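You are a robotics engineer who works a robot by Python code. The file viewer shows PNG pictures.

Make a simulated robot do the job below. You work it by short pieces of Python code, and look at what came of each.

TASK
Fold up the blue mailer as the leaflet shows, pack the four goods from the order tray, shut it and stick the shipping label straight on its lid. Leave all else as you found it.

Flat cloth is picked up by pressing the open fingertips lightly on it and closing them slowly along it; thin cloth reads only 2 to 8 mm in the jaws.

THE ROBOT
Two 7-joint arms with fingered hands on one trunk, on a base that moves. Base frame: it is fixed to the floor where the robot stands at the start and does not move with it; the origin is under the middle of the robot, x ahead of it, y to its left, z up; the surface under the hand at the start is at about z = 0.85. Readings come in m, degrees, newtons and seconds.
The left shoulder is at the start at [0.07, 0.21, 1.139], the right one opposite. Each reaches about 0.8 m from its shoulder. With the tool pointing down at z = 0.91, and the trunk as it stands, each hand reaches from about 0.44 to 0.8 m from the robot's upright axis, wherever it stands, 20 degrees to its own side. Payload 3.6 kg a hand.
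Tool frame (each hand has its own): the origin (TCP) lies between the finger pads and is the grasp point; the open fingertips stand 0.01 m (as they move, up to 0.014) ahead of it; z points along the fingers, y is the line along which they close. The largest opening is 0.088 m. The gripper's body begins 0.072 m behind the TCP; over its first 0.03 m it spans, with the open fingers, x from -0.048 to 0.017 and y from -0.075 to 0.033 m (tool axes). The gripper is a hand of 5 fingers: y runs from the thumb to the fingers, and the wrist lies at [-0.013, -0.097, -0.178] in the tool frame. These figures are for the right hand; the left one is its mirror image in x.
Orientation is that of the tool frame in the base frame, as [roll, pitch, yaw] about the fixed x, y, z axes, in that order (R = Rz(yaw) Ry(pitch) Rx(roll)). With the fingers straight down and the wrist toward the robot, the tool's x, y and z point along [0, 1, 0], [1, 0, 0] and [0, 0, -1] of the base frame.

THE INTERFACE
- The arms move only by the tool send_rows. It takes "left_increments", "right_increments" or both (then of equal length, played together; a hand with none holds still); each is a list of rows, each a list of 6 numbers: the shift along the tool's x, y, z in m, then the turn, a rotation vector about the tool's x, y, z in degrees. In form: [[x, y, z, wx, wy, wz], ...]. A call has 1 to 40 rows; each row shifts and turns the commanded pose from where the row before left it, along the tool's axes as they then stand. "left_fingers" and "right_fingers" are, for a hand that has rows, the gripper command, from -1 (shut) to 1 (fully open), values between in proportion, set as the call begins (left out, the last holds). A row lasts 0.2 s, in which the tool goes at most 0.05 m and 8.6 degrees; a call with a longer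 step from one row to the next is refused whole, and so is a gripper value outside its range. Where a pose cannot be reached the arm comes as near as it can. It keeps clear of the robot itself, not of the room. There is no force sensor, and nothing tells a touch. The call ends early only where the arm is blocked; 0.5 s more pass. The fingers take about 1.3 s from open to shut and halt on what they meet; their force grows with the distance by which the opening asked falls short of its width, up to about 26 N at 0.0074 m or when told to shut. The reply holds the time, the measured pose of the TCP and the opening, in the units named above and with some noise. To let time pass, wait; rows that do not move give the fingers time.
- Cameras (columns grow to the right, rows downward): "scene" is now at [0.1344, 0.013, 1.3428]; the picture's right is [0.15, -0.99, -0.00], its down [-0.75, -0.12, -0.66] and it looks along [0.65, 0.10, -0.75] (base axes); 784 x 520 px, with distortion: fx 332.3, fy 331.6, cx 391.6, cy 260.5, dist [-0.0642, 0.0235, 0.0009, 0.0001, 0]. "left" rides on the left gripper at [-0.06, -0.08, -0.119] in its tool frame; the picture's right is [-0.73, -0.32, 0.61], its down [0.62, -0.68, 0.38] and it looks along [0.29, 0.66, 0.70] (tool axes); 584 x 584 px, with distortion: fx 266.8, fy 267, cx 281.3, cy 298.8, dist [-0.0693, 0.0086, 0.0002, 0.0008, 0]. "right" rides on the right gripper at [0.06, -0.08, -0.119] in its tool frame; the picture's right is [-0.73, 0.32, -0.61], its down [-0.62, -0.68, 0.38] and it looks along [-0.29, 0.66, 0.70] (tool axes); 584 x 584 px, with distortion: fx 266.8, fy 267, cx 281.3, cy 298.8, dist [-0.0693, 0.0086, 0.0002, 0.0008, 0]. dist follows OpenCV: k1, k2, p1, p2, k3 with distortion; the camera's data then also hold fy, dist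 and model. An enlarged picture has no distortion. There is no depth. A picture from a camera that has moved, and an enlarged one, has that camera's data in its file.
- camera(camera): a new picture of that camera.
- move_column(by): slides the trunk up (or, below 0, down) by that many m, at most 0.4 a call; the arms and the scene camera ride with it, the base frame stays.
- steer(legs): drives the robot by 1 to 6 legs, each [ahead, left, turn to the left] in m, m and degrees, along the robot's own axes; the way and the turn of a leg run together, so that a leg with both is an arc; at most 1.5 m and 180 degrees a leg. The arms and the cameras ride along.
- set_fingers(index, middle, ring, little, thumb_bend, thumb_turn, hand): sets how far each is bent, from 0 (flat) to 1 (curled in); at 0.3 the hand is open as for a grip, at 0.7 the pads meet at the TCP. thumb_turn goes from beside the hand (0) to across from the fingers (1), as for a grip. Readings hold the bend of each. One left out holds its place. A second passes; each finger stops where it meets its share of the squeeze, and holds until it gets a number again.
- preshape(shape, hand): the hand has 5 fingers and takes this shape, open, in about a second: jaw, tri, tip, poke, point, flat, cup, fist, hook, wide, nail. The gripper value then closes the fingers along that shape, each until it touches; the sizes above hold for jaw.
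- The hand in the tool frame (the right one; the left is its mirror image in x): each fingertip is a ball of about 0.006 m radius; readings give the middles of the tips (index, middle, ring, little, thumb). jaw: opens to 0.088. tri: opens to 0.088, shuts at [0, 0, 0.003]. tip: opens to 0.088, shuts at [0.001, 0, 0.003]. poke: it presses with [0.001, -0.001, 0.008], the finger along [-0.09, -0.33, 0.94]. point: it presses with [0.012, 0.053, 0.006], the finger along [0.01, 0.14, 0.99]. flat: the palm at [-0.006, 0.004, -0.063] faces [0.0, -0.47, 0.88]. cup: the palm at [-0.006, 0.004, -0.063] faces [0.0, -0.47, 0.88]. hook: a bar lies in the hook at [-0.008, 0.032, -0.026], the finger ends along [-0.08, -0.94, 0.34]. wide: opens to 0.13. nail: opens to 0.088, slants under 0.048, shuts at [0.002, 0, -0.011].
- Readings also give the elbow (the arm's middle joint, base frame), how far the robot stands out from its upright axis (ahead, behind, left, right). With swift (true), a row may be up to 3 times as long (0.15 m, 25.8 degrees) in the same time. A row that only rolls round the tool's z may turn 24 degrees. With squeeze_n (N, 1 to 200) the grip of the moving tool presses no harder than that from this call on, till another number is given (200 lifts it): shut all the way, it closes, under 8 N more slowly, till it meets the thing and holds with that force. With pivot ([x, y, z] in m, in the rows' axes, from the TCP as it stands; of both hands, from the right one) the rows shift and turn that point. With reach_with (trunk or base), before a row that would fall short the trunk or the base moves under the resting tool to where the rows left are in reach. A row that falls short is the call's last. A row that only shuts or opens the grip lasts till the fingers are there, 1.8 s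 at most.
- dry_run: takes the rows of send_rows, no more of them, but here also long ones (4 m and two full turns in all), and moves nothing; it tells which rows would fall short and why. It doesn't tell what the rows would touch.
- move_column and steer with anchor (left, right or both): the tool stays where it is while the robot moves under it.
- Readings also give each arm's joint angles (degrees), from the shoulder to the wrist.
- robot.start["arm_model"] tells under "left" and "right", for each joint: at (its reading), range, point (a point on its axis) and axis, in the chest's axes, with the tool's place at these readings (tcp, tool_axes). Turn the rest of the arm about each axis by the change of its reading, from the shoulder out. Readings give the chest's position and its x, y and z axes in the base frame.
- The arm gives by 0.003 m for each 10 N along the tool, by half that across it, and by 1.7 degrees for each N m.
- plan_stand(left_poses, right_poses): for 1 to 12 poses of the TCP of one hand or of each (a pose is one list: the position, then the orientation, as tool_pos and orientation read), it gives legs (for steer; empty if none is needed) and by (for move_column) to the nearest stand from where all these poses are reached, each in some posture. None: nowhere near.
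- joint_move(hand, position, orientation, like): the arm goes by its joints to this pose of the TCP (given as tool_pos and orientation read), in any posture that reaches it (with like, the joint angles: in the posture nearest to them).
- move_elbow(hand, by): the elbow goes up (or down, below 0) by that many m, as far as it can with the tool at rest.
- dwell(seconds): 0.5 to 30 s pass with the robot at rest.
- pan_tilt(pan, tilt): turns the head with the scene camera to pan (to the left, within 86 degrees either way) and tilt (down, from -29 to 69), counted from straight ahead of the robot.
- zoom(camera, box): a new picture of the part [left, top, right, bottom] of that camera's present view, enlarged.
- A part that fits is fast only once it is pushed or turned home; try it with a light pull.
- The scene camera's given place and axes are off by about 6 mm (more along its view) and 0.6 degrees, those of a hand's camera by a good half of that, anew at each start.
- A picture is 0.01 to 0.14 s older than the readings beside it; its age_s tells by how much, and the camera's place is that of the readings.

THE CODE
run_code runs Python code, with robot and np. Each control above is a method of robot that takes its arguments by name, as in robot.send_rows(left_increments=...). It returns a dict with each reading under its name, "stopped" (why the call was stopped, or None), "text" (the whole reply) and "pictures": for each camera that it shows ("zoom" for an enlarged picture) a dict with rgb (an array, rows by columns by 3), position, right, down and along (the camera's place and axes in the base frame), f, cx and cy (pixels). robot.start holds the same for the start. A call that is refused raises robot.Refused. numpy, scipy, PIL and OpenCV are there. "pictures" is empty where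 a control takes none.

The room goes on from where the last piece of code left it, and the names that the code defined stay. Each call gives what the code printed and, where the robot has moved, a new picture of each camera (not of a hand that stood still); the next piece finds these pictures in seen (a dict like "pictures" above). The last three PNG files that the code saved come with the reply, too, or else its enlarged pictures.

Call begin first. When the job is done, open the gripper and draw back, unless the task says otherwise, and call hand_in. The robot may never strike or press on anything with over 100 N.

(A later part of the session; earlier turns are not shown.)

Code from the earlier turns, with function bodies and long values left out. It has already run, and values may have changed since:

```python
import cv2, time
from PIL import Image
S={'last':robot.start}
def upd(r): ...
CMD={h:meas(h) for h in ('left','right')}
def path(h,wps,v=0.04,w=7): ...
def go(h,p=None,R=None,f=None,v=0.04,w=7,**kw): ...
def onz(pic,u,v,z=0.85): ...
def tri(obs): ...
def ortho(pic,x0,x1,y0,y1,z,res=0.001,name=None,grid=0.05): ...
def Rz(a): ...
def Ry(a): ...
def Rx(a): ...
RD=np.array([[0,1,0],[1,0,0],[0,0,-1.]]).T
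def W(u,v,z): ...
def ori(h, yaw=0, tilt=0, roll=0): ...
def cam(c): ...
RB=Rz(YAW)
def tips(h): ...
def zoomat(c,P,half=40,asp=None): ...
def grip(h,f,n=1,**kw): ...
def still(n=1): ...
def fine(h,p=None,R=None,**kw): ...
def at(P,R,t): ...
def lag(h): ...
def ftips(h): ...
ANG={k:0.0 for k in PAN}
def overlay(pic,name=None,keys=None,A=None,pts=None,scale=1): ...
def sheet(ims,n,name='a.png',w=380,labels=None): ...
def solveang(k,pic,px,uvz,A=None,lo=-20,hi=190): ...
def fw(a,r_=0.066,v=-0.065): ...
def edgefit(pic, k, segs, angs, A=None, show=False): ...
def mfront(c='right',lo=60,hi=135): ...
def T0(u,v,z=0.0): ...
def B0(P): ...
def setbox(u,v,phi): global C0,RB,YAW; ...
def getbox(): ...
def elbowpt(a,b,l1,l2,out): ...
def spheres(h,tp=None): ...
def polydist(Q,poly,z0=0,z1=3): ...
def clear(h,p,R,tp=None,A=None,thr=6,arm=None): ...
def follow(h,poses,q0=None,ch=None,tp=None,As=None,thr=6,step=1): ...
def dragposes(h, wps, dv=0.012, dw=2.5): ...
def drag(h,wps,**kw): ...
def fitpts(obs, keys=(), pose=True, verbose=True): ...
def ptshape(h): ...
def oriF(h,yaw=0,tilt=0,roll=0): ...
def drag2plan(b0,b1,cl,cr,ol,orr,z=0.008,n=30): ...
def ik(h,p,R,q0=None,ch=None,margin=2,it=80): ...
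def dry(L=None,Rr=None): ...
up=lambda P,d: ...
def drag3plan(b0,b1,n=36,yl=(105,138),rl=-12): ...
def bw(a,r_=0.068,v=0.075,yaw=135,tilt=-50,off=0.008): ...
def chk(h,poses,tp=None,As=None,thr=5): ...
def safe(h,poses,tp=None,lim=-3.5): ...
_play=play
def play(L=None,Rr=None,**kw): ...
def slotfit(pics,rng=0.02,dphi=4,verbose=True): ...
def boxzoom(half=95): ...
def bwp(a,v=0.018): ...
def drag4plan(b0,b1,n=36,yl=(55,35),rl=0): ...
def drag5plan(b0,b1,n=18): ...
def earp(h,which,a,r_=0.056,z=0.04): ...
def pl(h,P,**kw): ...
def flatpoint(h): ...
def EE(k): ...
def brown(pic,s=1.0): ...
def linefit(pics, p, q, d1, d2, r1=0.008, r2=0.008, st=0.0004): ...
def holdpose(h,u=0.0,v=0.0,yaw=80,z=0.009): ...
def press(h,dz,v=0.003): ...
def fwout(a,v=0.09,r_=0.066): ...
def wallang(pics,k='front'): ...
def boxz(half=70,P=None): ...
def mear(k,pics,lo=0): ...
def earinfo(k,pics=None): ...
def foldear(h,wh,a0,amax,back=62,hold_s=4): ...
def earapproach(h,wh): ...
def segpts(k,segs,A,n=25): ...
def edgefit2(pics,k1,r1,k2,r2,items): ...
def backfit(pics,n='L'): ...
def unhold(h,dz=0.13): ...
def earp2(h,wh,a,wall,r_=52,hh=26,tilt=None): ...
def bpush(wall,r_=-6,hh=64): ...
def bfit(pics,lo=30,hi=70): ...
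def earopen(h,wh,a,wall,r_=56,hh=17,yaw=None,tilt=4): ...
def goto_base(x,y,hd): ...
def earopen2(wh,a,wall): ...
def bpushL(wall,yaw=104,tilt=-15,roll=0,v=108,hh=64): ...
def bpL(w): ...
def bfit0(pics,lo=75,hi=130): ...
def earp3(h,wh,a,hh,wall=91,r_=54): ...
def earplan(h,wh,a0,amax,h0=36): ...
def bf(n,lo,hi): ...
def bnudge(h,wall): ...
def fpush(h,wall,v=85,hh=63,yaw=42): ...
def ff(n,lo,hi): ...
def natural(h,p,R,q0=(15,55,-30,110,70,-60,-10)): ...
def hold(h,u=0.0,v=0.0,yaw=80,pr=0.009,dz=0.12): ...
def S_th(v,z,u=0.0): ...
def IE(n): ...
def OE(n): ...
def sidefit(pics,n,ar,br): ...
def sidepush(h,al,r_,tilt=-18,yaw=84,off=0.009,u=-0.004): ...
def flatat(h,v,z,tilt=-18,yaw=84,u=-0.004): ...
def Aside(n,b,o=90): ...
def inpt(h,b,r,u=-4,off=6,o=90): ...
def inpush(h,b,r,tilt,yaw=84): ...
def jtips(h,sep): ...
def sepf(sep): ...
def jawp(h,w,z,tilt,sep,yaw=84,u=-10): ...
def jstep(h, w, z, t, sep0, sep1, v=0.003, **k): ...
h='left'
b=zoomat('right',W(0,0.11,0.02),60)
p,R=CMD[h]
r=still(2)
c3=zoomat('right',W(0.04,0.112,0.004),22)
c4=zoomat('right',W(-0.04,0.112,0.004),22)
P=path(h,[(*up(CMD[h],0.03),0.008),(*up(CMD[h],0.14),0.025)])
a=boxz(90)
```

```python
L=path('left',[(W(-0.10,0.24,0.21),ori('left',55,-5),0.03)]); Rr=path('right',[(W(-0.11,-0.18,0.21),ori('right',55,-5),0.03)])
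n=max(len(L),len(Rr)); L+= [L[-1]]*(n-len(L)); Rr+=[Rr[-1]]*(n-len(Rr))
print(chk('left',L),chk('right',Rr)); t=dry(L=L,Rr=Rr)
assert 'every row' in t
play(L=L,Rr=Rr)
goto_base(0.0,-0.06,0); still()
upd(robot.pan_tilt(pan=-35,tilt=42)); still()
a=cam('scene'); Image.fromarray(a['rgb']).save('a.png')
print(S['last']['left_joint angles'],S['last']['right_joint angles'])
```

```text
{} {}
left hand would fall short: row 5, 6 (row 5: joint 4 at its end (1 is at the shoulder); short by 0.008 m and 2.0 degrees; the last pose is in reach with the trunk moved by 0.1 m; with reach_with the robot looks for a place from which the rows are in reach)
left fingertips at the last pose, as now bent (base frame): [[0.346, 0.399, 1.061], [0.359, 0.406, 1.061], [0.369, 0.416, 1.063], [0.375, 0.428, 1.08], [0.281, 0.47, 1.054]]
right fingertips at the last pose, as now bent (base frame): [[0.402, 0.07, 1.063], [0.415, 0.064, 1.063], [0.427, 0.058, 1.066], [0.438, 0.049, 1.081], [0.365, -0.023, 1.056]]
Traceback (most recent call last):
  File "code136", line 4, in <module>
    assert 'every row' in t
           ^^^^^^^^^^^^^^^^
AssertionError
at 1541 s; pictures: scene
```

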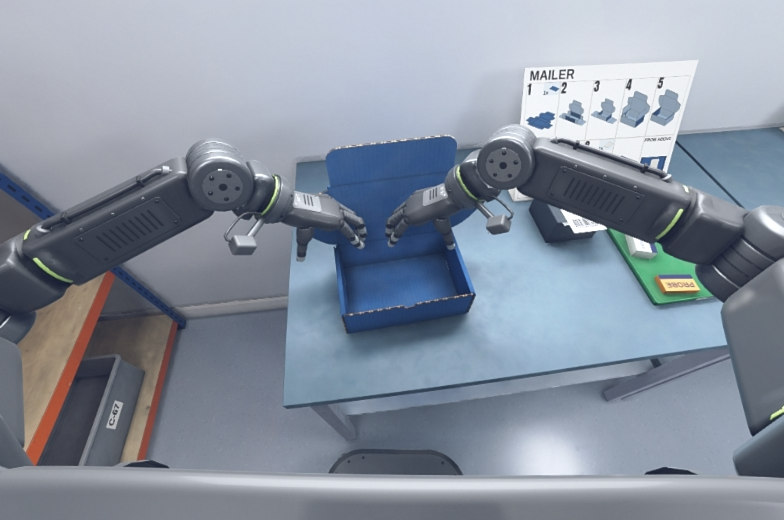

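```python
L=path('left',[(W(-0.07,0.37,0.19),ori('left',62,-12),0.03)]); Rr=path('right',[(W(-0.10,-0.18,0.20),ori('right',60,-8),0.03)])
n=max(len(L),len(Rr)); L+= [L[-1]]*(n-len(L)); Rr+=[Rr[-1]]*(n-len(Rr))
print(chk('left',L),chk('right',Rr)); t=dry(L=L,Rr=Rr)
assert 'every row' in t
play(L=L,Rr=Rr)
goto_base(0.0,-0.06,0); still()
upd(robot.pan_tilt(pan=-35,tilt=42)); still()
a=cam('scene'); Image.fromarray(a['rgb']).save('a.png')
print(S['last']['left_joint angles'],S['last']['right_joint angles'])
```

```text
{} {}
every row is in reach
left fingertips at the last pose, as now bent (base frame): [[0.347, 0.529, 1.046], [0.36, 0.535, 1.047], [0.371, 0.544, 1.049], [0.378, 0.557, 1.066], [0.291, 0.607, 1.028]]
right fingertips at the last pose, as now bent (base frame): [[0.407, 0.072, 1.056], [0.421, 0.068, 1.055], [0.434, 0.063, 1.058], [0.444, 0.055, 1.074], [0.379, -0.023, 1.043]]
left pos [0.324  0.5689 1.0407] err mm [0.5 0.2 0.7] rot err [-0.2 -0.1  0.3] open 0.0868 t 1544.3
right pos [0.3959 0.0235 1.0521] err mm [1.2 1.  2.1] rot err [-0.2  0.1 -0.1] open 0.086 t 1544.3
None [0.0037, -0.0502, 0.2] tips [-0.172   0.0742  0.1982] [-0.1549 -0.3891  0.2072]
[51.5, 112.0, -77.1, 126.3, 142.2, -31.7, -74.8] [64.0, 78.1, -71.9, 125.0, 104.4, -46.9, -33.6]
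at 1549 s; pictures: scene, right, left, a.png
```

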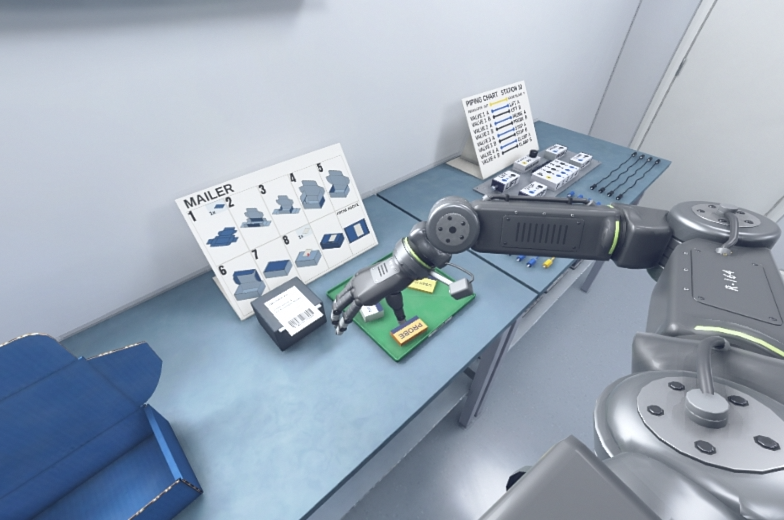

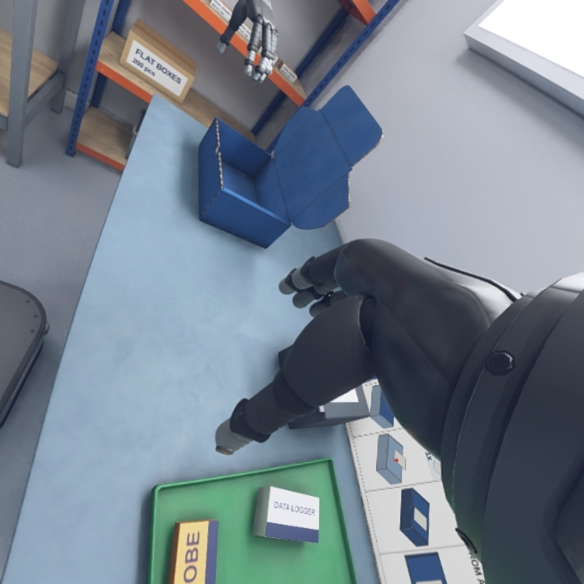

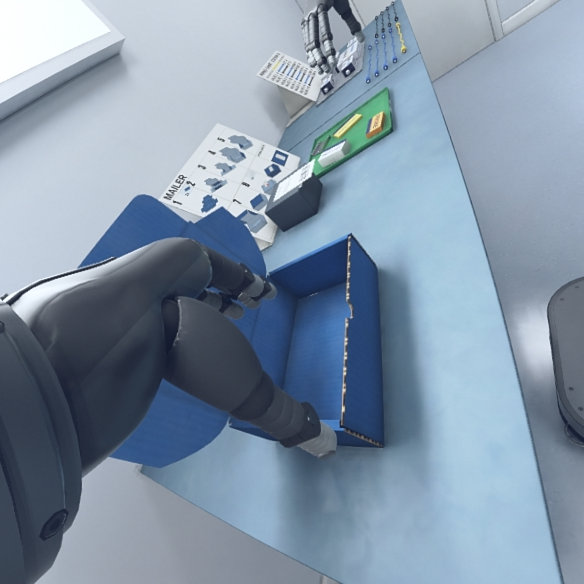

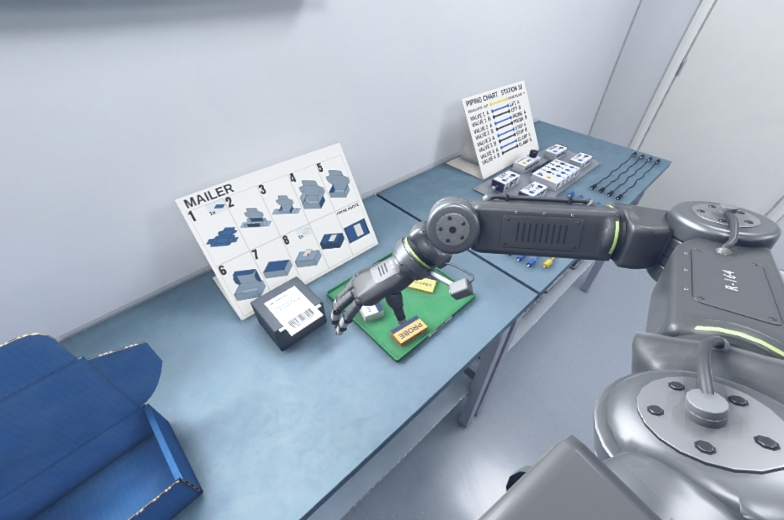

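```python
def oriW(h,yaw=0,tilt=0,roll=0):
    s=1 if h=='left' else -1
    return Rz(-yaw*s)@RD@Rx(tilt)@Ry(roll*s)
L=path('left',[(np.array([0.36,0.47,1.04]),oriW('left',25,-15),0.03)]); Rr=path('right',[(np.array([0.56,-0.44,1.05]),oriW('right',15,0),0.03)])
n=max(len(L),len(Rr)); L+= [L[-1]]*(n-len(L)); Rr+=[Rr[-1]]*(n-len(Rr))
print(chk('left',L),chk('right',Rr)); t=dry(L=L,Rr=Rr)
assert 'every row' in t
play(L=L,Rr=Rr); still()
v1=cam('right'); s1=cam('scene'); Image.fromarray(cv2.resize(v1['rgb'],None,fx=1.6,fy=1.6,interpolation=cv2.INTER_CUBIC)).save('b.png')
print(S['last']['left_joint angles'],S['last']['right_joint angles'])
```

```text
{} {}
every row is in reach
left fingertips at the last pose, as now bent (base frame): [[0.399, 0.446, 1.048], [0.409, 0.457, 1.049], [0.414, 0.47, 1.051], [0.414, 0.485, 1.067], [0.316, 0.49, 1.025]]
right fingertips at the last pose, as now bent (base frame): [[0.607, -0.42, 1.047], [0.61, -0.433, 1.046], [0.614, -0.447, 1.049], [0.615, -0.46, 1.065], [0.512, -0.45, 1.048]]
left pos [0.3619 0.4688 1.0393] err mm [ 1.9 -1.2 -0.7] rot err [-0.1  0.  -0.2] open 0.0868 t 1551.7
right pos [ 0.5606 -0.4385  1.0489] err mm [ 0.6  1.5 -1.1] rot err [ 0.2  0.1 -0.1] open 0.086 t 1551.7
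[74.7, 113.1, -96.5, 100.8, 146.9, -36.9, -74.4] [68.0, 72.9, -70.0, 94.0, 79.7, -52.4, 6.6]
at 1552 s; pictures: scene, right, left, b.png
```

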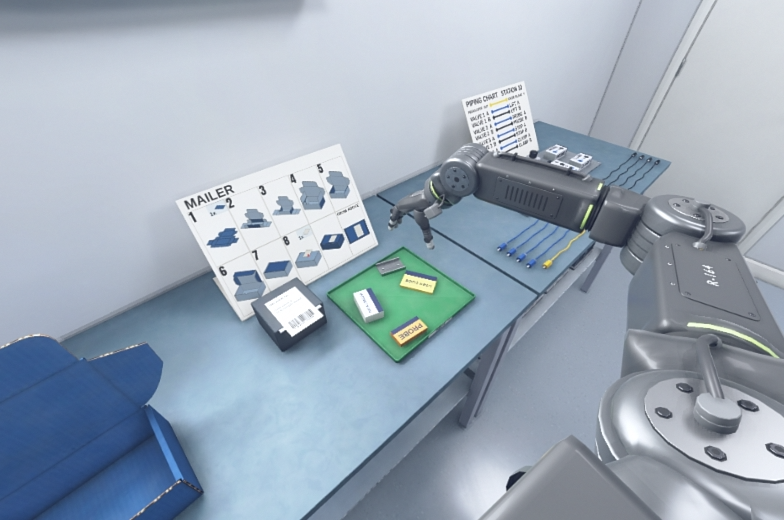

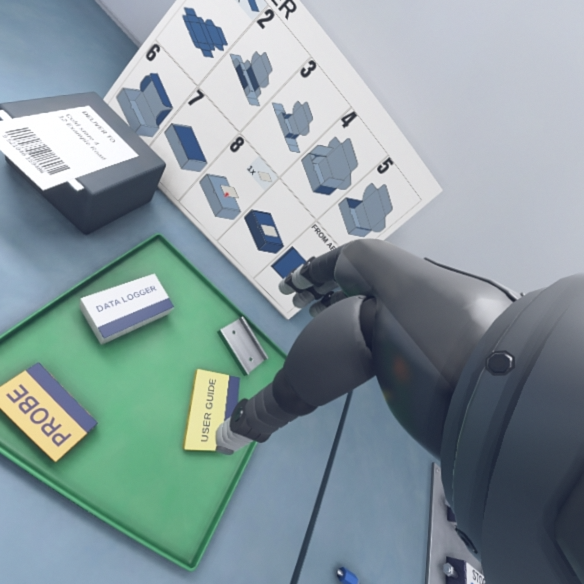

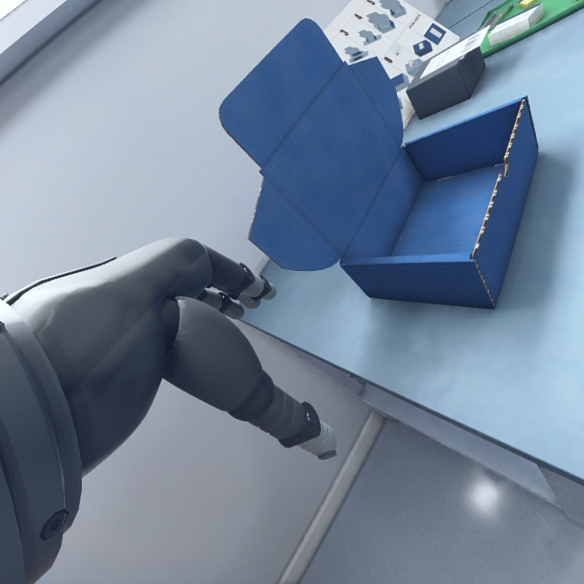

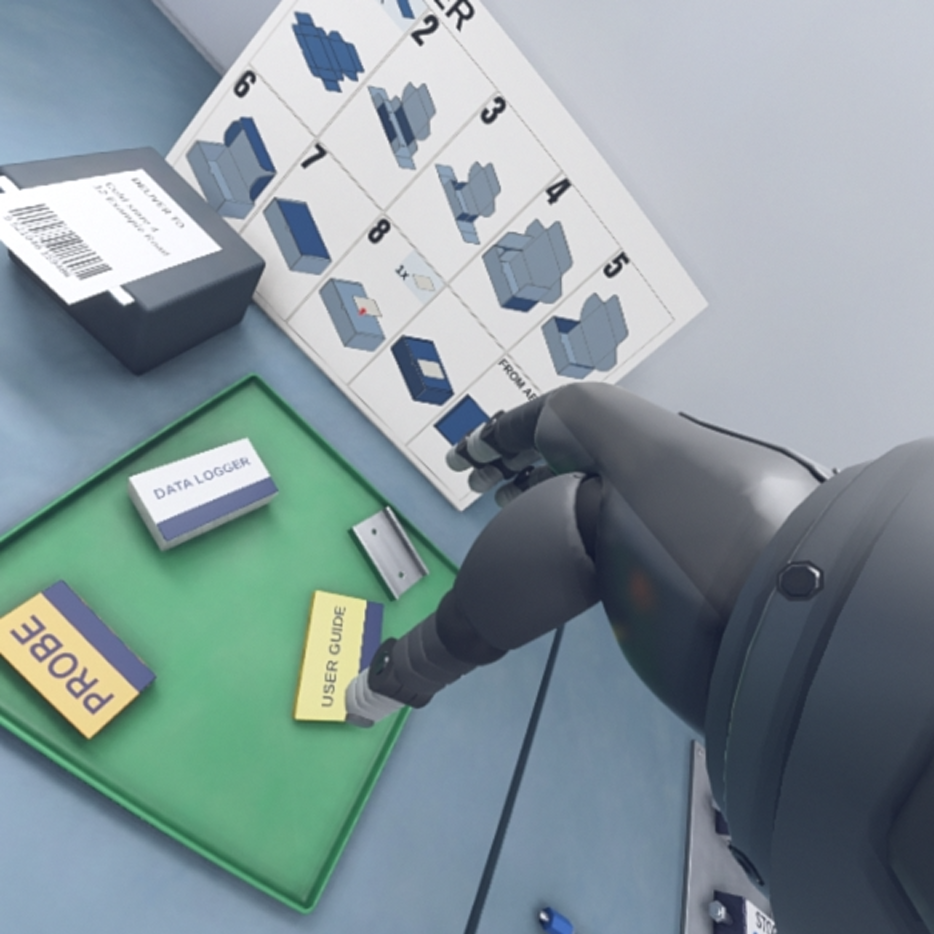

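```python
GP={'log':(0.60,-0.36,0.87),'probe':(0.48,-0.40,0.865),'guide':(0.59,-0.52,0.858),'brk':(0.685,-0.49,0.86)}
Z1={k:zoomat('right',np.array(P_),55) for k,P_ in GP.items()}
ZS={k:zoomat('scene',np.array(P_),22) for k,P_ in GP.items()}
go('right',np.array([0.60,-0.56,1.04]),oriW('right',15,0),v=0.03); still(2)
v2=cam('right')
Z2={k:zoomat('right',np.array(P_),55) for k,P_ in GP.items()}
sheet([Z1[k] for k in GP],2,'a.png',w=584); sheet([Z2[k] for k in GP],2,'b.png',w=584); sheet([ZS[k] for k in GP],2,'c.png',w=784)
```

```text
right pos [ 0.6    -0.5586  1.0395] err mm [ 0.   1.4 -0.5] rot err [0.2 0.1 0. ] open 0.086 t 1553.8
at 1555 s; pictures: scene, right, a.png, b.png, c.png
```

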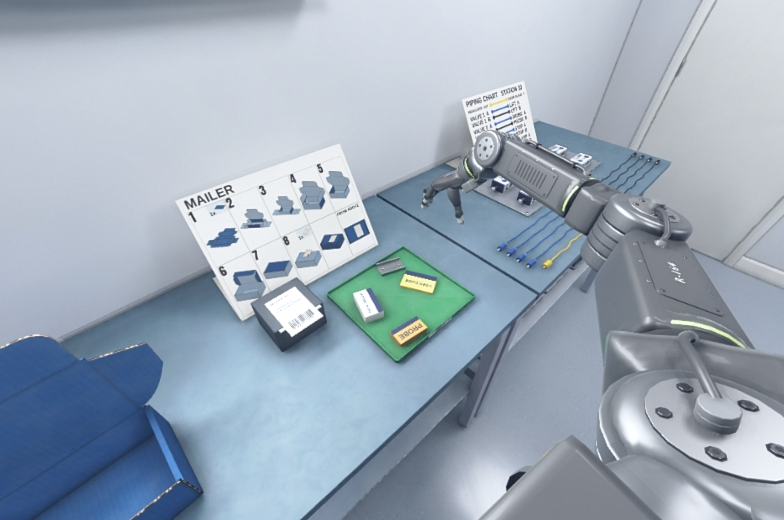

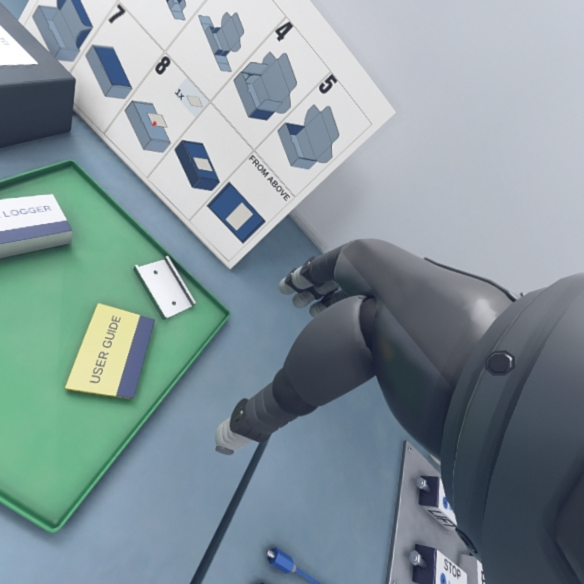

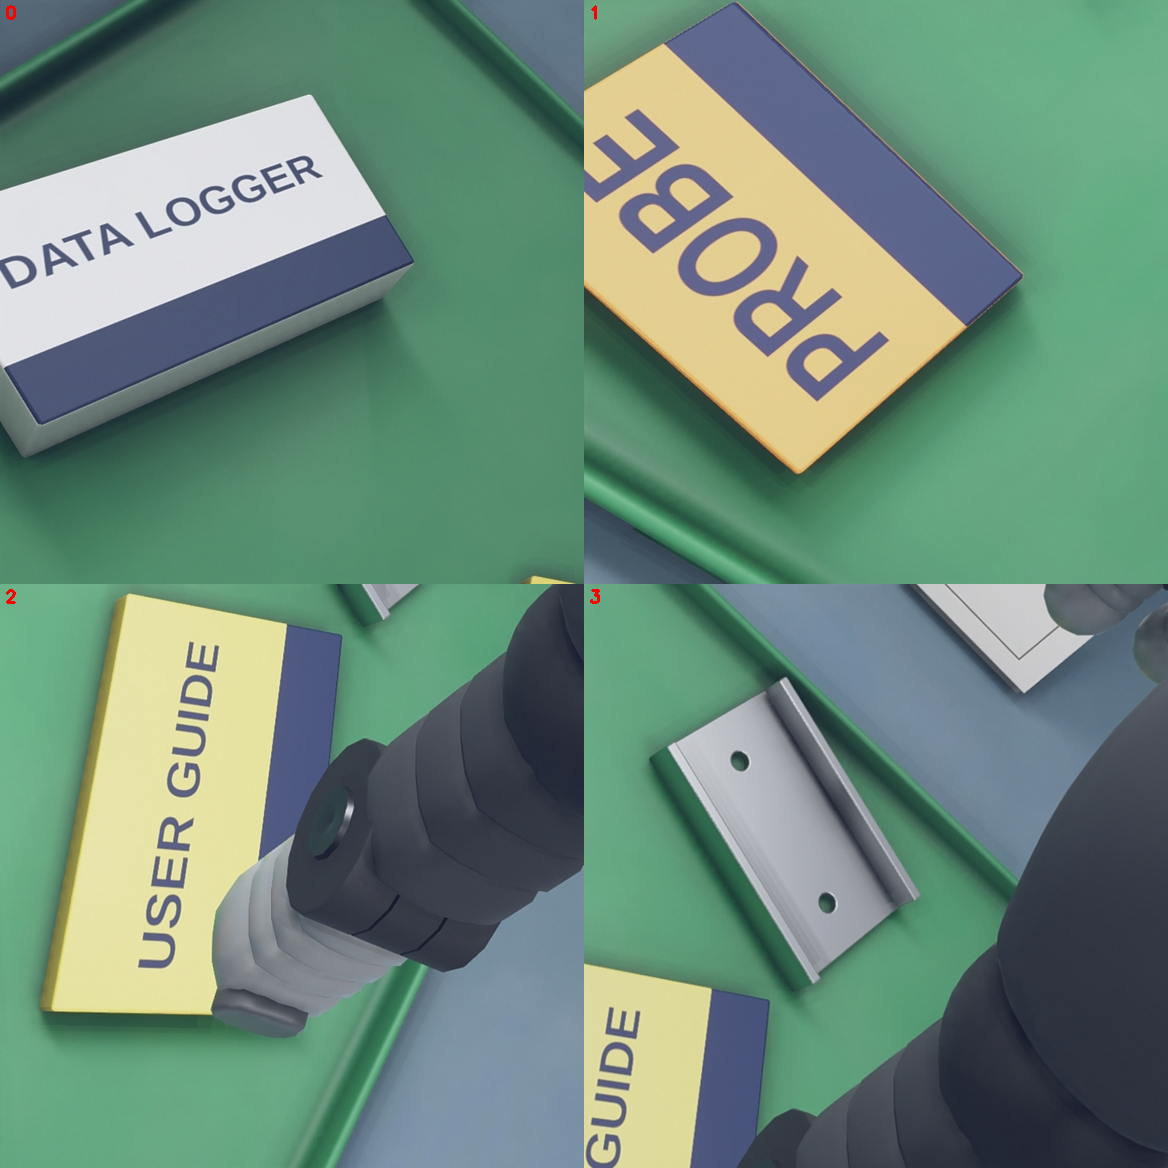

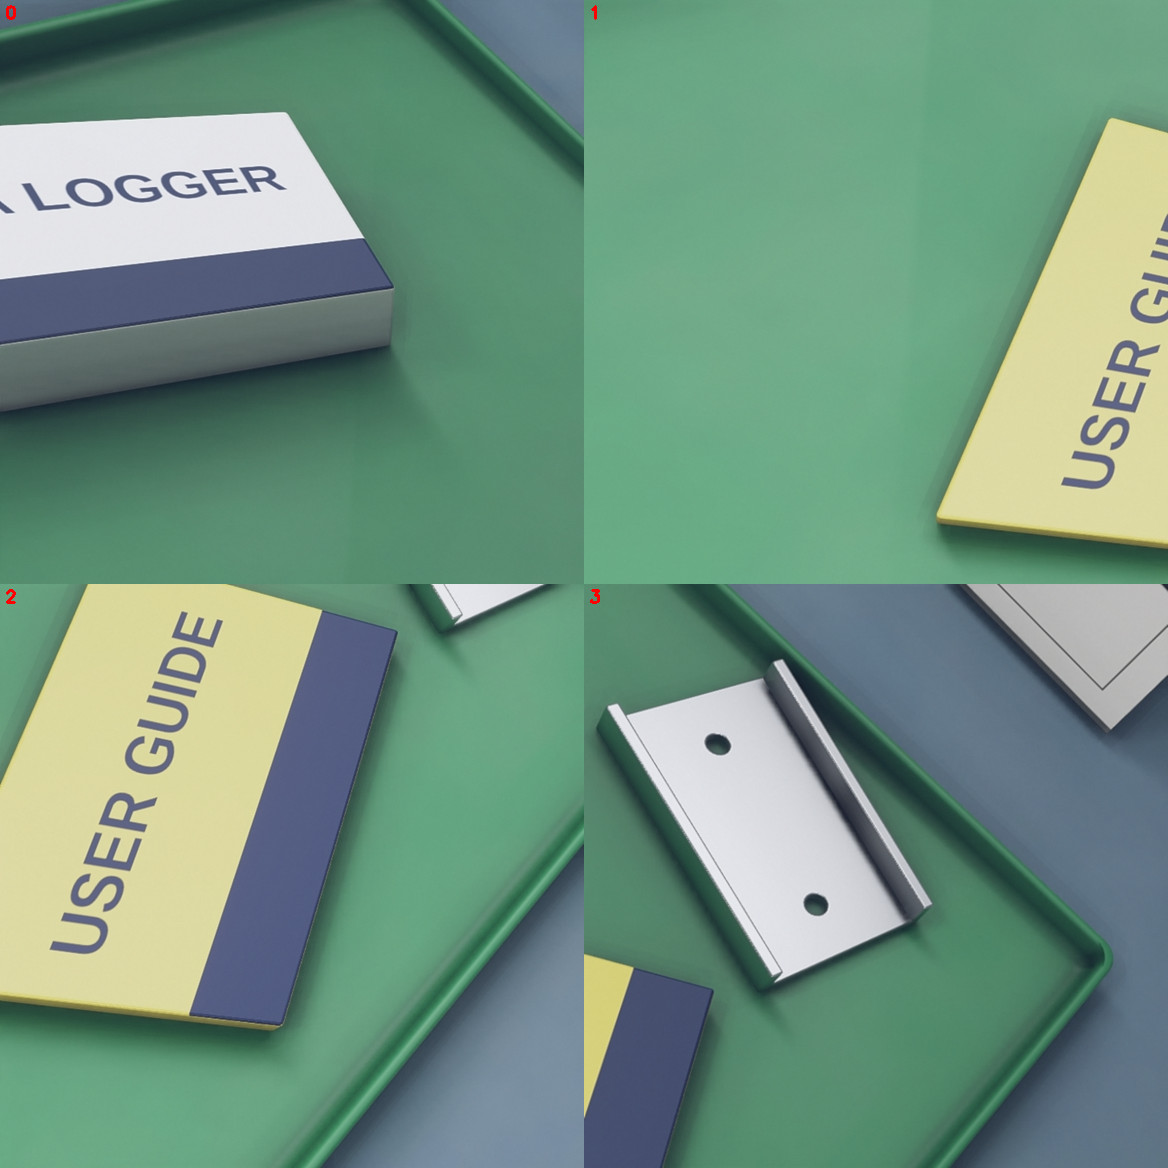

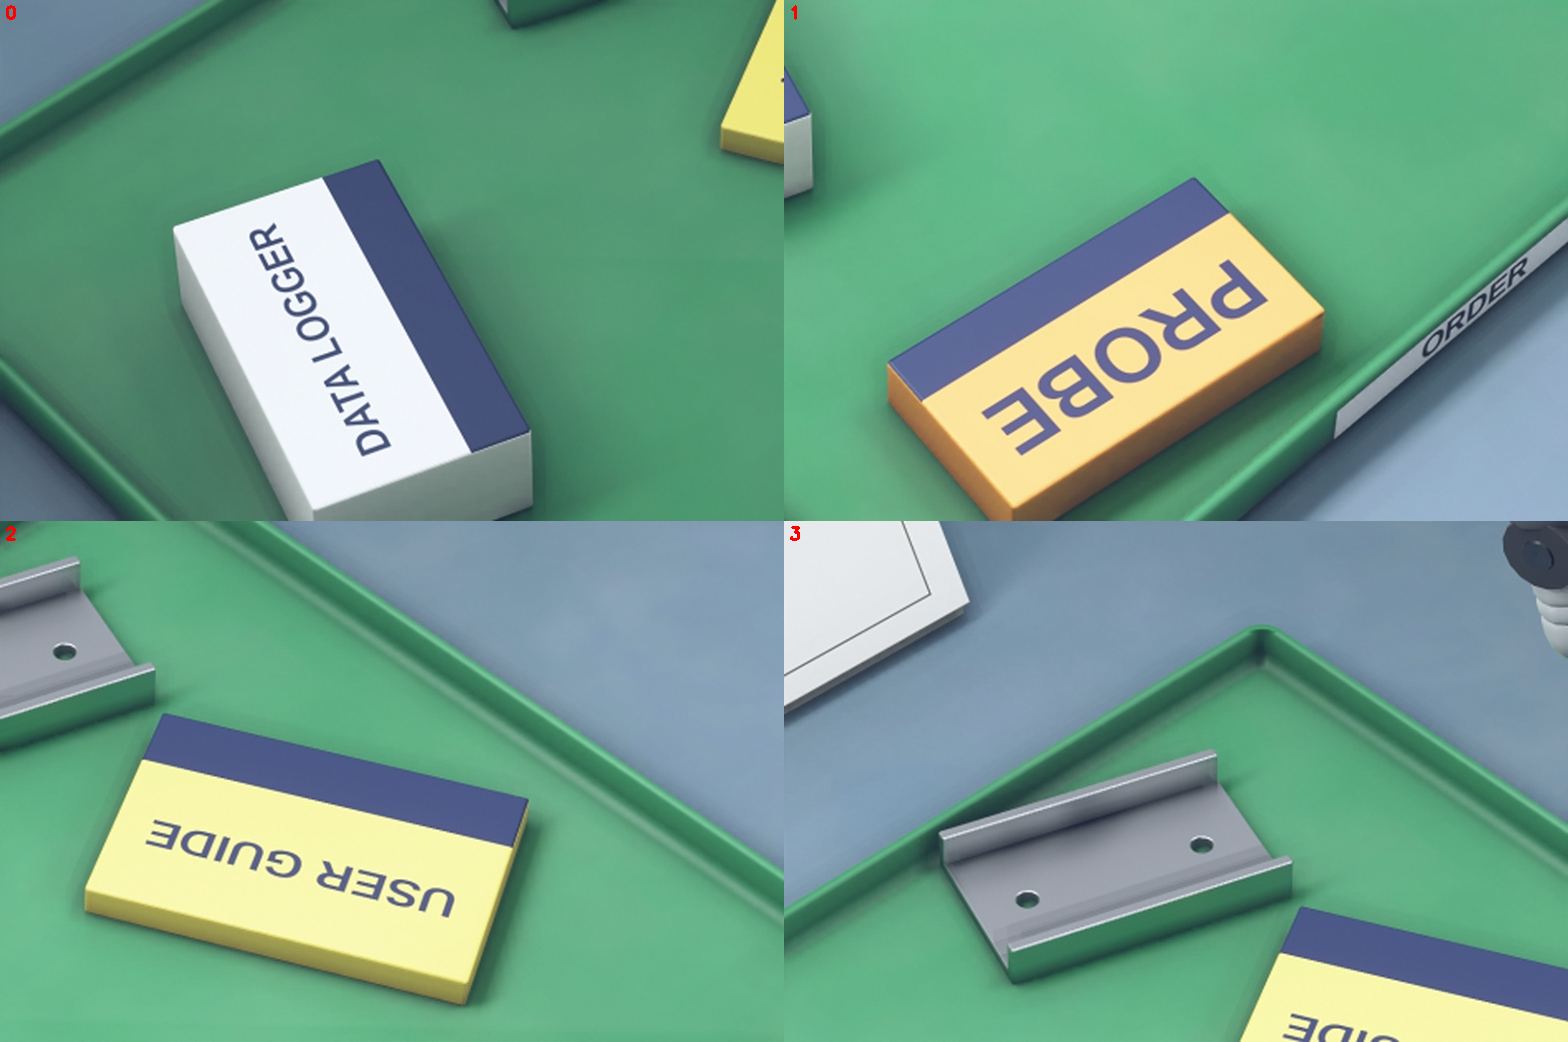

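```python
def T(name,*obs):
    p,e=tri(list(obs)); print(name,np.round(p*1000,1),e); return p
k='log'
LA=T('logA',(Z1[k],311,95),(Z2[k],287,113),(ZS[k],174,228)); LB=T('logB',(Z1[k],414,262),(Z2[k],394,288),(ZS[k],379,159)); LC=T('logC',(Z1[k],41,425),(ZS[k],531,431))
LD=onz(ZS[k],314,510,LC[2]); print(np.round(LD*1000,1))
T('logB bottom',(Z1[k],383,298),(Z2[k],390,346)); T('logC bottom',(Z1[k],24,457),(ZS[k],532,506))
k='probe'
PA=T('pA',(Z1[k],153,2),(ZS[k],105,362)); PB=T('pB',(Z1[k],439,275),(ZS[k],411,177)); PC=T('pC',(Z1[k],214,473),(ZS[k],540,311)); PD=onz(ZS[k],229,510,PA[2]); print(np.round(PD*1000,1))
k='guide'
GA=T('gA',(Z1[k],128,10),(ZS[k],86,366),(Z2['probe'],528,119)); GB=T('gB',(Z1[k],342,51),(Z2[k],397,47),(ZS[k],164,192)); GC=T('gC',(Z2[k],284,439),(ZS[k],528,278)); GD=T('gD',(Z1[k],50,425),(ZS[k],466,462),(Z2['probe'],353,517))
k='brk'
KA=T('kA',(Z1[k],85,163),(Z2[k],24,123),(ZS[k],227,431)); KB=T('kB',(Z1[k],228,393),(Z2[k],188,394),(ZS[k],508,340)); KC=T('kC',(Z1[k],336,312),(Z2[k],348,320),(ZS[k],429,229)); KD=T('kD',(Z1[k],204,94),(Z2[k],199,76),(ZS[k],156,310))
T('hole1',(Z1[k],155,177),(Z2[k],134,160),(ZS[k],243,379)); T('tray corner top',(Z2[k],528,374),(ZS[k],477,104))
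def rectinfo(n,Q):
    Q=np.array(Q); c=Q.mean(0); e1=(Q[1]-Q[0]+Q[2]-Q[3])/2; e2=(Q[3]-Q[0]+Q[2]-Q[1])/2
    if np.linalg.norm(e1)<np.linalg.norm(e2): e1,e2=e2,e1
    d=dict(c=c,L=np.linalg.norm(e1[:2]),Wd=np.linalg.norm(e2[:2]),ang=np.degrees(np.arctan2(e1[1],e1[0])),ang2=np.degrees(np.arctan2(e2[1],e2[0])),Q=Q); print(n,np.round(c,4),round(d['L'],4),round(d['Wd'],4),round(d['ang'],1),round(d['ang2'],1)); return d
G={'log':rectinfo('log',[LA,LB,LC,LD]),'probe':rectinfo('probe',[PA,PB,PC,PD]),'guide':rectinfo('guide',[GA,GB,GC,GD]),'brk':rectinfo('brk',[KA,KB,KC,KD])}
ortho(v1,0.40,0.80,-0.66,-0.24,0.865,res=0.0005,name='a.png');
```

```text
logA [ 629.3 -324.5  875.8] [0.4, 0.7, 1.1]
logB [ 621.8 -369.6  875.7] [0.3, 0.5, 0.8]
logC [ 542.9 -356.4  875.4] [0.4, 0.4]
[ 549.8 -311.5  875.4]
logB bottom [ 622.  -369.6  852.1] [0.1, 0.1]
logC bottom [ 542.7 -356.2  852. ] [0.3, 0.3]
pA [ 491.7 -340.7  864.9] [0.3, 0.3]
pB [ 494.1 -415.5  864.5] [0.2, 0.2]
pC [ 454.3 -416.6  864.7] [0.2, 0.2]
[ 451.7 -341.4  864.9]
gA [ 601.6 -444.2  858.9] [0.2, 0.4, 0.3]
gB [ 636.5 -490.6  858.6] [0.4, 0.3, 0.6]
gC [ 568.9 -542.   857.6] [0.2, 0.2]
gD [ 533.3 -495.3  858.6] [0.2, 0.1, 0.1]
kA [ 659.1 -426.6  861.3] [0.4, 0.5, 0.8]
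kB [ 647.6 -495.3  861.1] [1.2, 0.4, 0.9]
kC [ 689.1 -502.9  861.4] [0.5, 0.6, 0.9]
kD [ 700.8 -434.   862.3] [0.5, 0.4, 0.9]
hole1 [ 677.5 -442.6  853.8] [0.2, 0.6, 0.8]
tray corner top [ 722.3 -541.2  858. ] [0.2, 0.2]
log [ 0.5859 -0.3405  0.8756] 0.0803 0.0456 170.6 -99.1
probe [ 0.473  -0.3786  0.8647] 0.0751 0.0399 -88.1 -178.7
guide [ 0.5851 -0.493   0.8585] 0.0851 0.0584 -143.0 -52.8
brk [ 0.6741 -0.4647  0.8615] 0.0698 0.0423 -99.6 -10.2
at 1555 s; pictures: a.png
```

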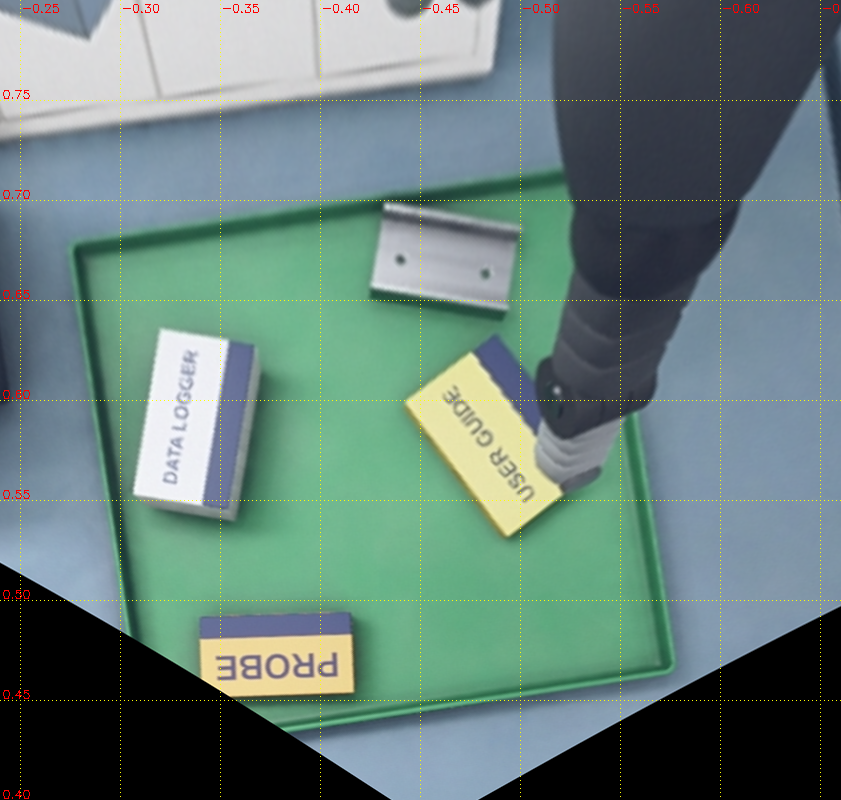

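```python
h='right'
def pickpose(k,yaw,ztip,tilt=-1,dx=0.0):
    R=oriW(h,yaw,tilt); c=G[k]['c'].copy(); c[2]=ztip
    return (at(c,R,[dx,0,0.004]),R)
def placepose(u,v,yaw,ztip,tilt=-1,dx=0.0):
    R=ori(h,yaw,tilt); return (at(W(u,v,ztip),R,[dx,0,0.004]),R)
PK={'guide':pickpose('guide',-52.9,0.8585),'probe':pickpose('probe',91.6,0.8595,dx=-0.002),'brk':pickpose('brk',-10,0.859),'log':pickpose('log',80.7,0.865)}
PL={'guide':(placepose(0.006,0.011,0,0.010),78),'probe':(placepose(0.004,0.0775,0,0.011,dx=-0.002),95),'brk':(placepose(0.008,-0.069,90,0.010),61),'log':(placepose(0.006,0.011,0,0.024),66)}
q0=S['last']['right_joint angles']
for k in PK:
    q,e=ik(h,*PK[k],list(q0)); q2,e2=ik(h,*PL[k][0],list(q0))
    print(k,np.round(q),round(e,4),np.round(q2),round(e2,4),chk(h,[PL[k][0]],tp=jtips(h,PL[k][1]),thr=12))
    dry(Rr=[up(PK[k],0.1),PK[k],up(PK[k],0.15),(np.array([0.42,-0.1,1.03]),oriW(h,20)),up(PL[k][0],0.15),PL[k][0]])
print([ (j['range']) for j in robot.start['arm_model']['right']['joints']] if 'joints' in robot.start['arm_model']['right'] else robot.start['arm_model']['right'])
```

```text
guide [ 54.  51. -76.  70.  33. -63.  90.] 0.0 [ 49. -21. -85.  54.  10. -69.  76.] 0.0475 {'index-base': (1.1, 0), 'ring-base': (3.4, 0), 'thumb-base': (0.0, 0), 'middle-base': (0.4, 0), 'index-TABLE': (4.1, 0), 'ring-TABLE': (6.4, 0), 'thumb-TABLE': (3.0, 0), 'middle-TABLE': (3.4, 0)}
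right hand would fall short: row 5, 6 (row 5: joint 2, 6 at its end (1 is at the shoulder); short by 0.023 m and 1.0 degrees; no clear posture reaches the last pose from here; it does with the base 0.071 m ahead and 0.071 to the left; it does with the tool turned by [29.0, 5.0, 1.0] degrees about the base axes; with reach_with the robot looks for a place from which the rows are in reach)
right fingertips at the last pose, as now bent (base frame): [[0.513, 0.246, 0.863], [0.516, 0.233, 0.862], [0.518, 0.219, 0.865], [0.518, 0.206, 0.881], [0.416, 0.223, 0.862]]
probe [ 48.  58. -70.  71. 116. -67. -95.] 0.0 [ 46. -21. -84.  55.   7. -68.  78.] 0.1099 {'index-base': (4.1, 0), 'ring-base': (6.2, 0), 'thumb-base': (2.9, 0), 'middle-base': (3.2, 0), 'index-TABLE': (7.1, 0), 'ring-TABLE': (9.2, 0), 'thumb-TABLE': (5.9, 0), 'middle-TABLE': (6.2, 0)}
right hand would fall short: row 5, 6 (row 5: joint 2, 6 at its end (1 is at the shoulder); short by 0.087 m and 2.0 degrees; no clear posture reaches the last pose from here; it does with the base 0.0 m ahead and 0.1 to the left and the trunk moved by -0.15; with reach_with the robot looks for a place from which the rows are in reach)
right fingertips at the last pose, as now bent (base frame): [[0.499, 0.313, 0.864], [0.501, 0.3, 0.863], [0.504, 0.286, 0.866], [0.504, 0.273, 0.882], [0.401, 0.29, 0.863]]
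brk [ 60.  37. -74.  38.  67. -32.  16.] 0.0 [ 59. -16. -81.  34.  93. -54. -64.] 0.0 {'index-base': (0.1, 0), 'ring-base': (2.6, 0), 'thumb-base': (-0.9, 0), 'middle-base': (-0.4, 0), 'thumb-feR': (10.6, 0), 'thumb-beR': (8.7, 0), 'thumb-outR': (9.7, 0), 'palm-brR': (10.8, 0), 'thumb-brR': (4.5, 0), 'thumb-inR': (0.6, 0), 'index-TABLE': (3.1, 0), 'ring-TABLE': (5.6, 0), 'thumb-TABLE': (2.1, 0), 'middle-TABLE': (2.6, 0)}
every row is in reach
right fingertips at the last pose, as now bent (base frame): [[0.467, 0.202, 0.863], [0.481, 0.205, 0.862], [0.495, 0.207, 0.865], [0.508, 0.208, 0.881], [0.49, 0.105, 0.862]]
log [ 59.  35. -69.  38. 113. -70. -93.] 0.0 [ 49. -21. -83.  57.  10. -71.  75.] 0.0447 {}
right hand would fall short: row 5, 6 (row 5: joint 2, 6 at its end (1 is at the shoulder); short by 0.022 m and 1.0 degrees; no clear posture reaches the last pose from here; it does with the base 0.071 m ahead and 0.071 to the left; it does with the tool turned by [29.0, 5.0, 1.0] degrees about the base axes; with reach_with the robot looks for a place from which the rows are in reach)
right fingertips at the last pose, as now bent (base frame): [[0.513, 0.246, 0.877], [0.516, 0.233, 0.876], [0.518, 0.219, 0.879], [0.518, 0.206, 0.895], [0.416, 0.223, 0.876]]
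{'at': [106.91, 49.94, -91.36, 110.96, -108.35, 79.19, -117.01], 'range': [[-66.0, 170.0], [-23.0, 147.0], [-147.0, 147.0], [2.0, 144.0], [-164.0, 164.0], [-81.0, 81.0], [-172.0, 172.0]], 'point': [[0.0671, -0.1427, 0.0003], [0.0671, -0.2106, 0.0003], [0.1237, -0.2811, 0.0176], [0.2773, -0.4267, 0.064], [0.3455, -0.3593, 0.0825], [0.4385, -0.1861, 0.1065], [0.4717, -0.1861, 0.0627]], 'axis': [[0.0, -1.0, -0.0003], [0.2933, 0.0003, -0.956], [0.6153, -0.7654, 0.1885], [-0.2759, 0.0149, 0.9611], [0.4695, 0.8746, 0.1212], [-0.7092, 0.4553, -0.5383], [0.6047, 0.0003, -0.7965]], 'slides': [False, False, False, False, False, False, False], 'tcp': [0.536, -0.1734, -0.071], 'tool_axes': [[0.0008, 1.0, 0.001], [1.0, -0.0008, 0.0036], [0.0036, 0.001, -1.0]], 'A': array([[ 0.    , -1.    , -0.0003],
       [ 0.2933,  0.0003, -0.956 ],
       [ 0.6153, -0.7654,  0.1885],
       [-0.2759,  0.0149,  0.9611],
       [ 0.4695,  0.8746,  0.1212],
       [-0.7092,  0.4553, -0.5383],
       [ 0.6047,  0.0003, -0.7965]]), 'P': array([[ 0.0671, -0.1427,  0.0003],
       [ 0.0671, -0.2106,  0.0003],
       [ 0.1237, -0.2811,  0.0176],
       [ 0.2773, -0.4267,  0.064 ],
       [ 0.3455, -0.3593,  0.0825],
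       [ 0.4385, -0.1861,  0.1065],
       [ 0.4717, -0.1861,  0.0627]]), 'q0': array([ 106.91,   49.94,  -91.36,  110.96, -108.35,   79.19, -117.01]), 'rng': array([[ -66.,  170.],
       [ -23.,  147.],
       [-147.,  147.],
       [   2.,  144.],
       [-164.,  164.],
       [ -81.,   81.],
       [-172.,  172.]]), 'R0': array([[ 0.0008,  1.    ,  0.0036],
       [ 1.    , -0.0008,  0.001 ],
       [ 0.001 ,  0.0036, -1.    ]]), 'p0': array([ 0.536 , -0.1734, -0.071 ])}
at 1555 s; pictures: scene
```

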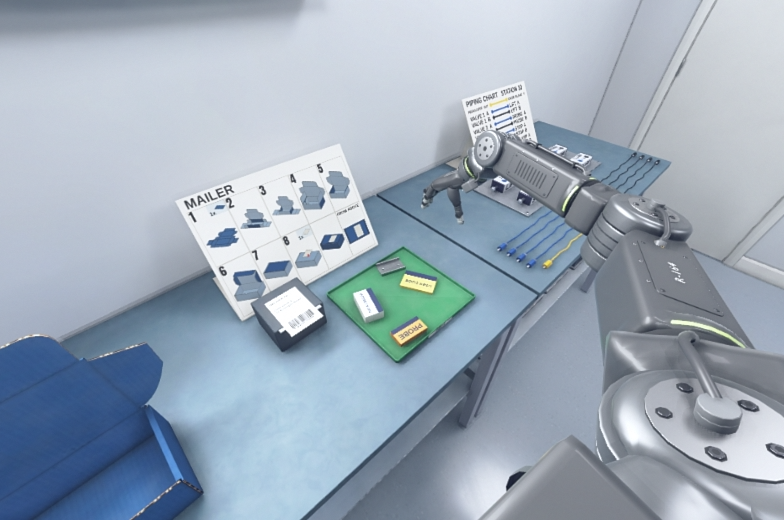

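```python
def goodsov(pic,name,keys=None,scale=1.5,extra=None):
    pts=np.vstack([np.linspace(G[k]['Q'][i],G[k]['Q'][(i+1)%4],2) for k in (keys or G) for i in range(4)])
    if extra is not None: pts=np.vstack([pts,extra])
    return overlay(pic,name,keys=['base'],pts=pts,scale=scale)
go(h,*up(PK['guide'],0.12),f=sepf(88),v=0.03,quiet=True)
go(h,*up(PK['guide'],0.022),v=0.02,quiet=True); fine(h)
print(np.round(tips(h)*1000,1),S['last']['right_joint angles'])
tp=tips(h).copy(); tp[:,2]=0.8585
b=cam('right'); goodsov(b,'b.png',extra=tp)
a=zoomat('scene',G['guide']['c'],35); goodsov(a,'a.png',scale=1,extra=tp)
```

```text
right pos [ 0.5846 -0.4937  0.8849] err mm [-0.4 -0.7  0.4] rot err [ 0.   0.1 -0.1] open 0.0773 t 1560.9
[[ 613.5 -523.2  880.6]
 [ 604.3 -533.8  882.9]
 [ 592.7 -542.   885.1]
 [ 581.9 -549.9  900.2]
 [ 558.  -457.6  881.1]] [59.1, 54.2, -80.8, 74.8, 35.6, -65.0, 91.0]
at 1561 s; pictures: scene, right, b.png, a.png
```

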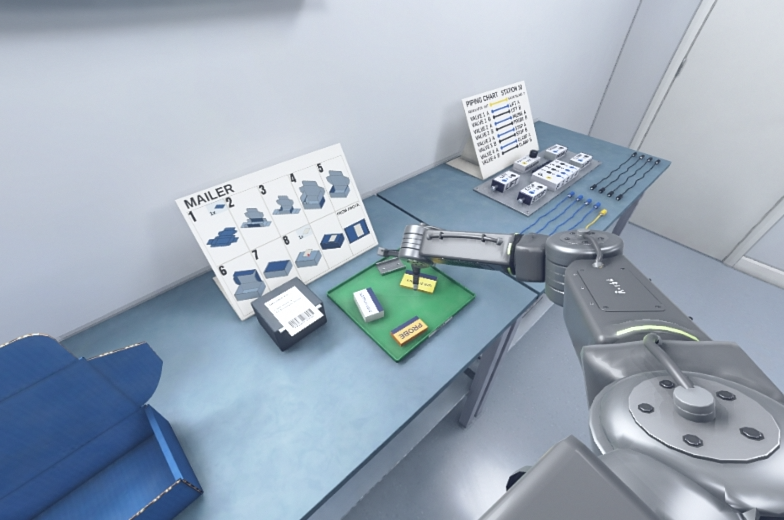

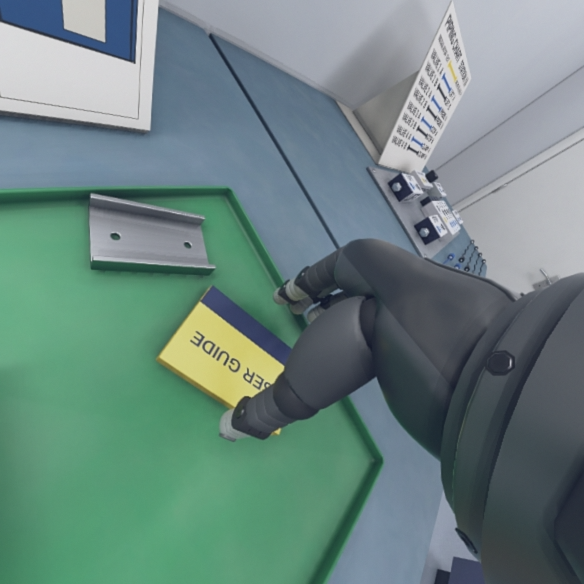

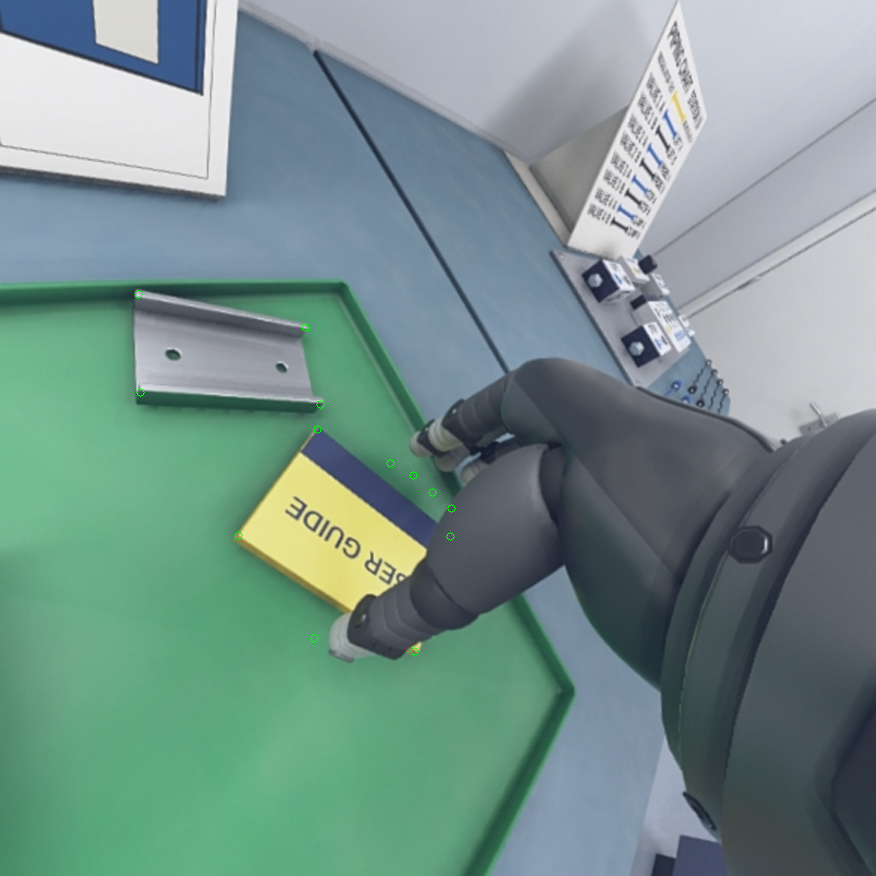

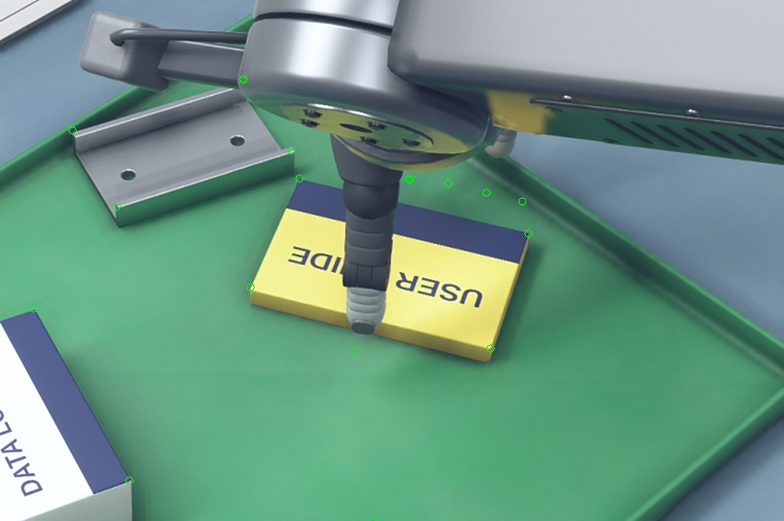

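```python
T_=np.array(S['last']['right_fingertips'])
for ro in (-5,5): print(ro,np.round((T_@oriW(h,-52.9,-1,ro).T)[:,2]*1000,1))
ro=min((-5,5),key=lambda r_:np.ptp((T_@oriW(h,-52.9,-1,r_).T)[[0,1,2],2])); RO=ro
def pickpose(k,yaw,ztip,tilt=-1,dx=0.0,ro=RO):
    R=oriW(h,yaw,tilt,ro); c=G[k]['c'].copy(); c[2]=ztip
    return (at(c,R,[dx,0,0.004]),R)
def placepose(u,v,yaw,ztip,tilt=-1,dx=0.0,ro=RO):
    R=ori(h,yaw,tilt,ro); return (at(W(u,v,ztip),R,[dx,0,0.004]),R)
pk=pickpose('guide',-52.9,0.8585)
go(h,*up(pk,0.008),v=0.005,quiet=True); fine(h); print(np.round(tips(h)[:,2]*1000,1))
go(h,*pk,v=0.002,quiet=True); still(); print(np.round(tips(h)[:,2]*1000,1),lag(h))
```

```text
-5 [-3.7 -2.7 -1.7 12.2 -3.8]
5 [-4.6 -1.2  2.2 18.4 -3.9]
right pos [ 0.5861 -0.4939  0.8701] err mm [ 1.3 -0.7 -0.4] rot err [0.  0.  0.3] open 0.0773 t 1564.1
[866.4 867.4 868.4 882.3 866.3]
[860.7 861.5 862.7 876.6 860. ] [ 1.5676 -0.5124  1.6158]
at 1566 s; pictures: scene, right
```

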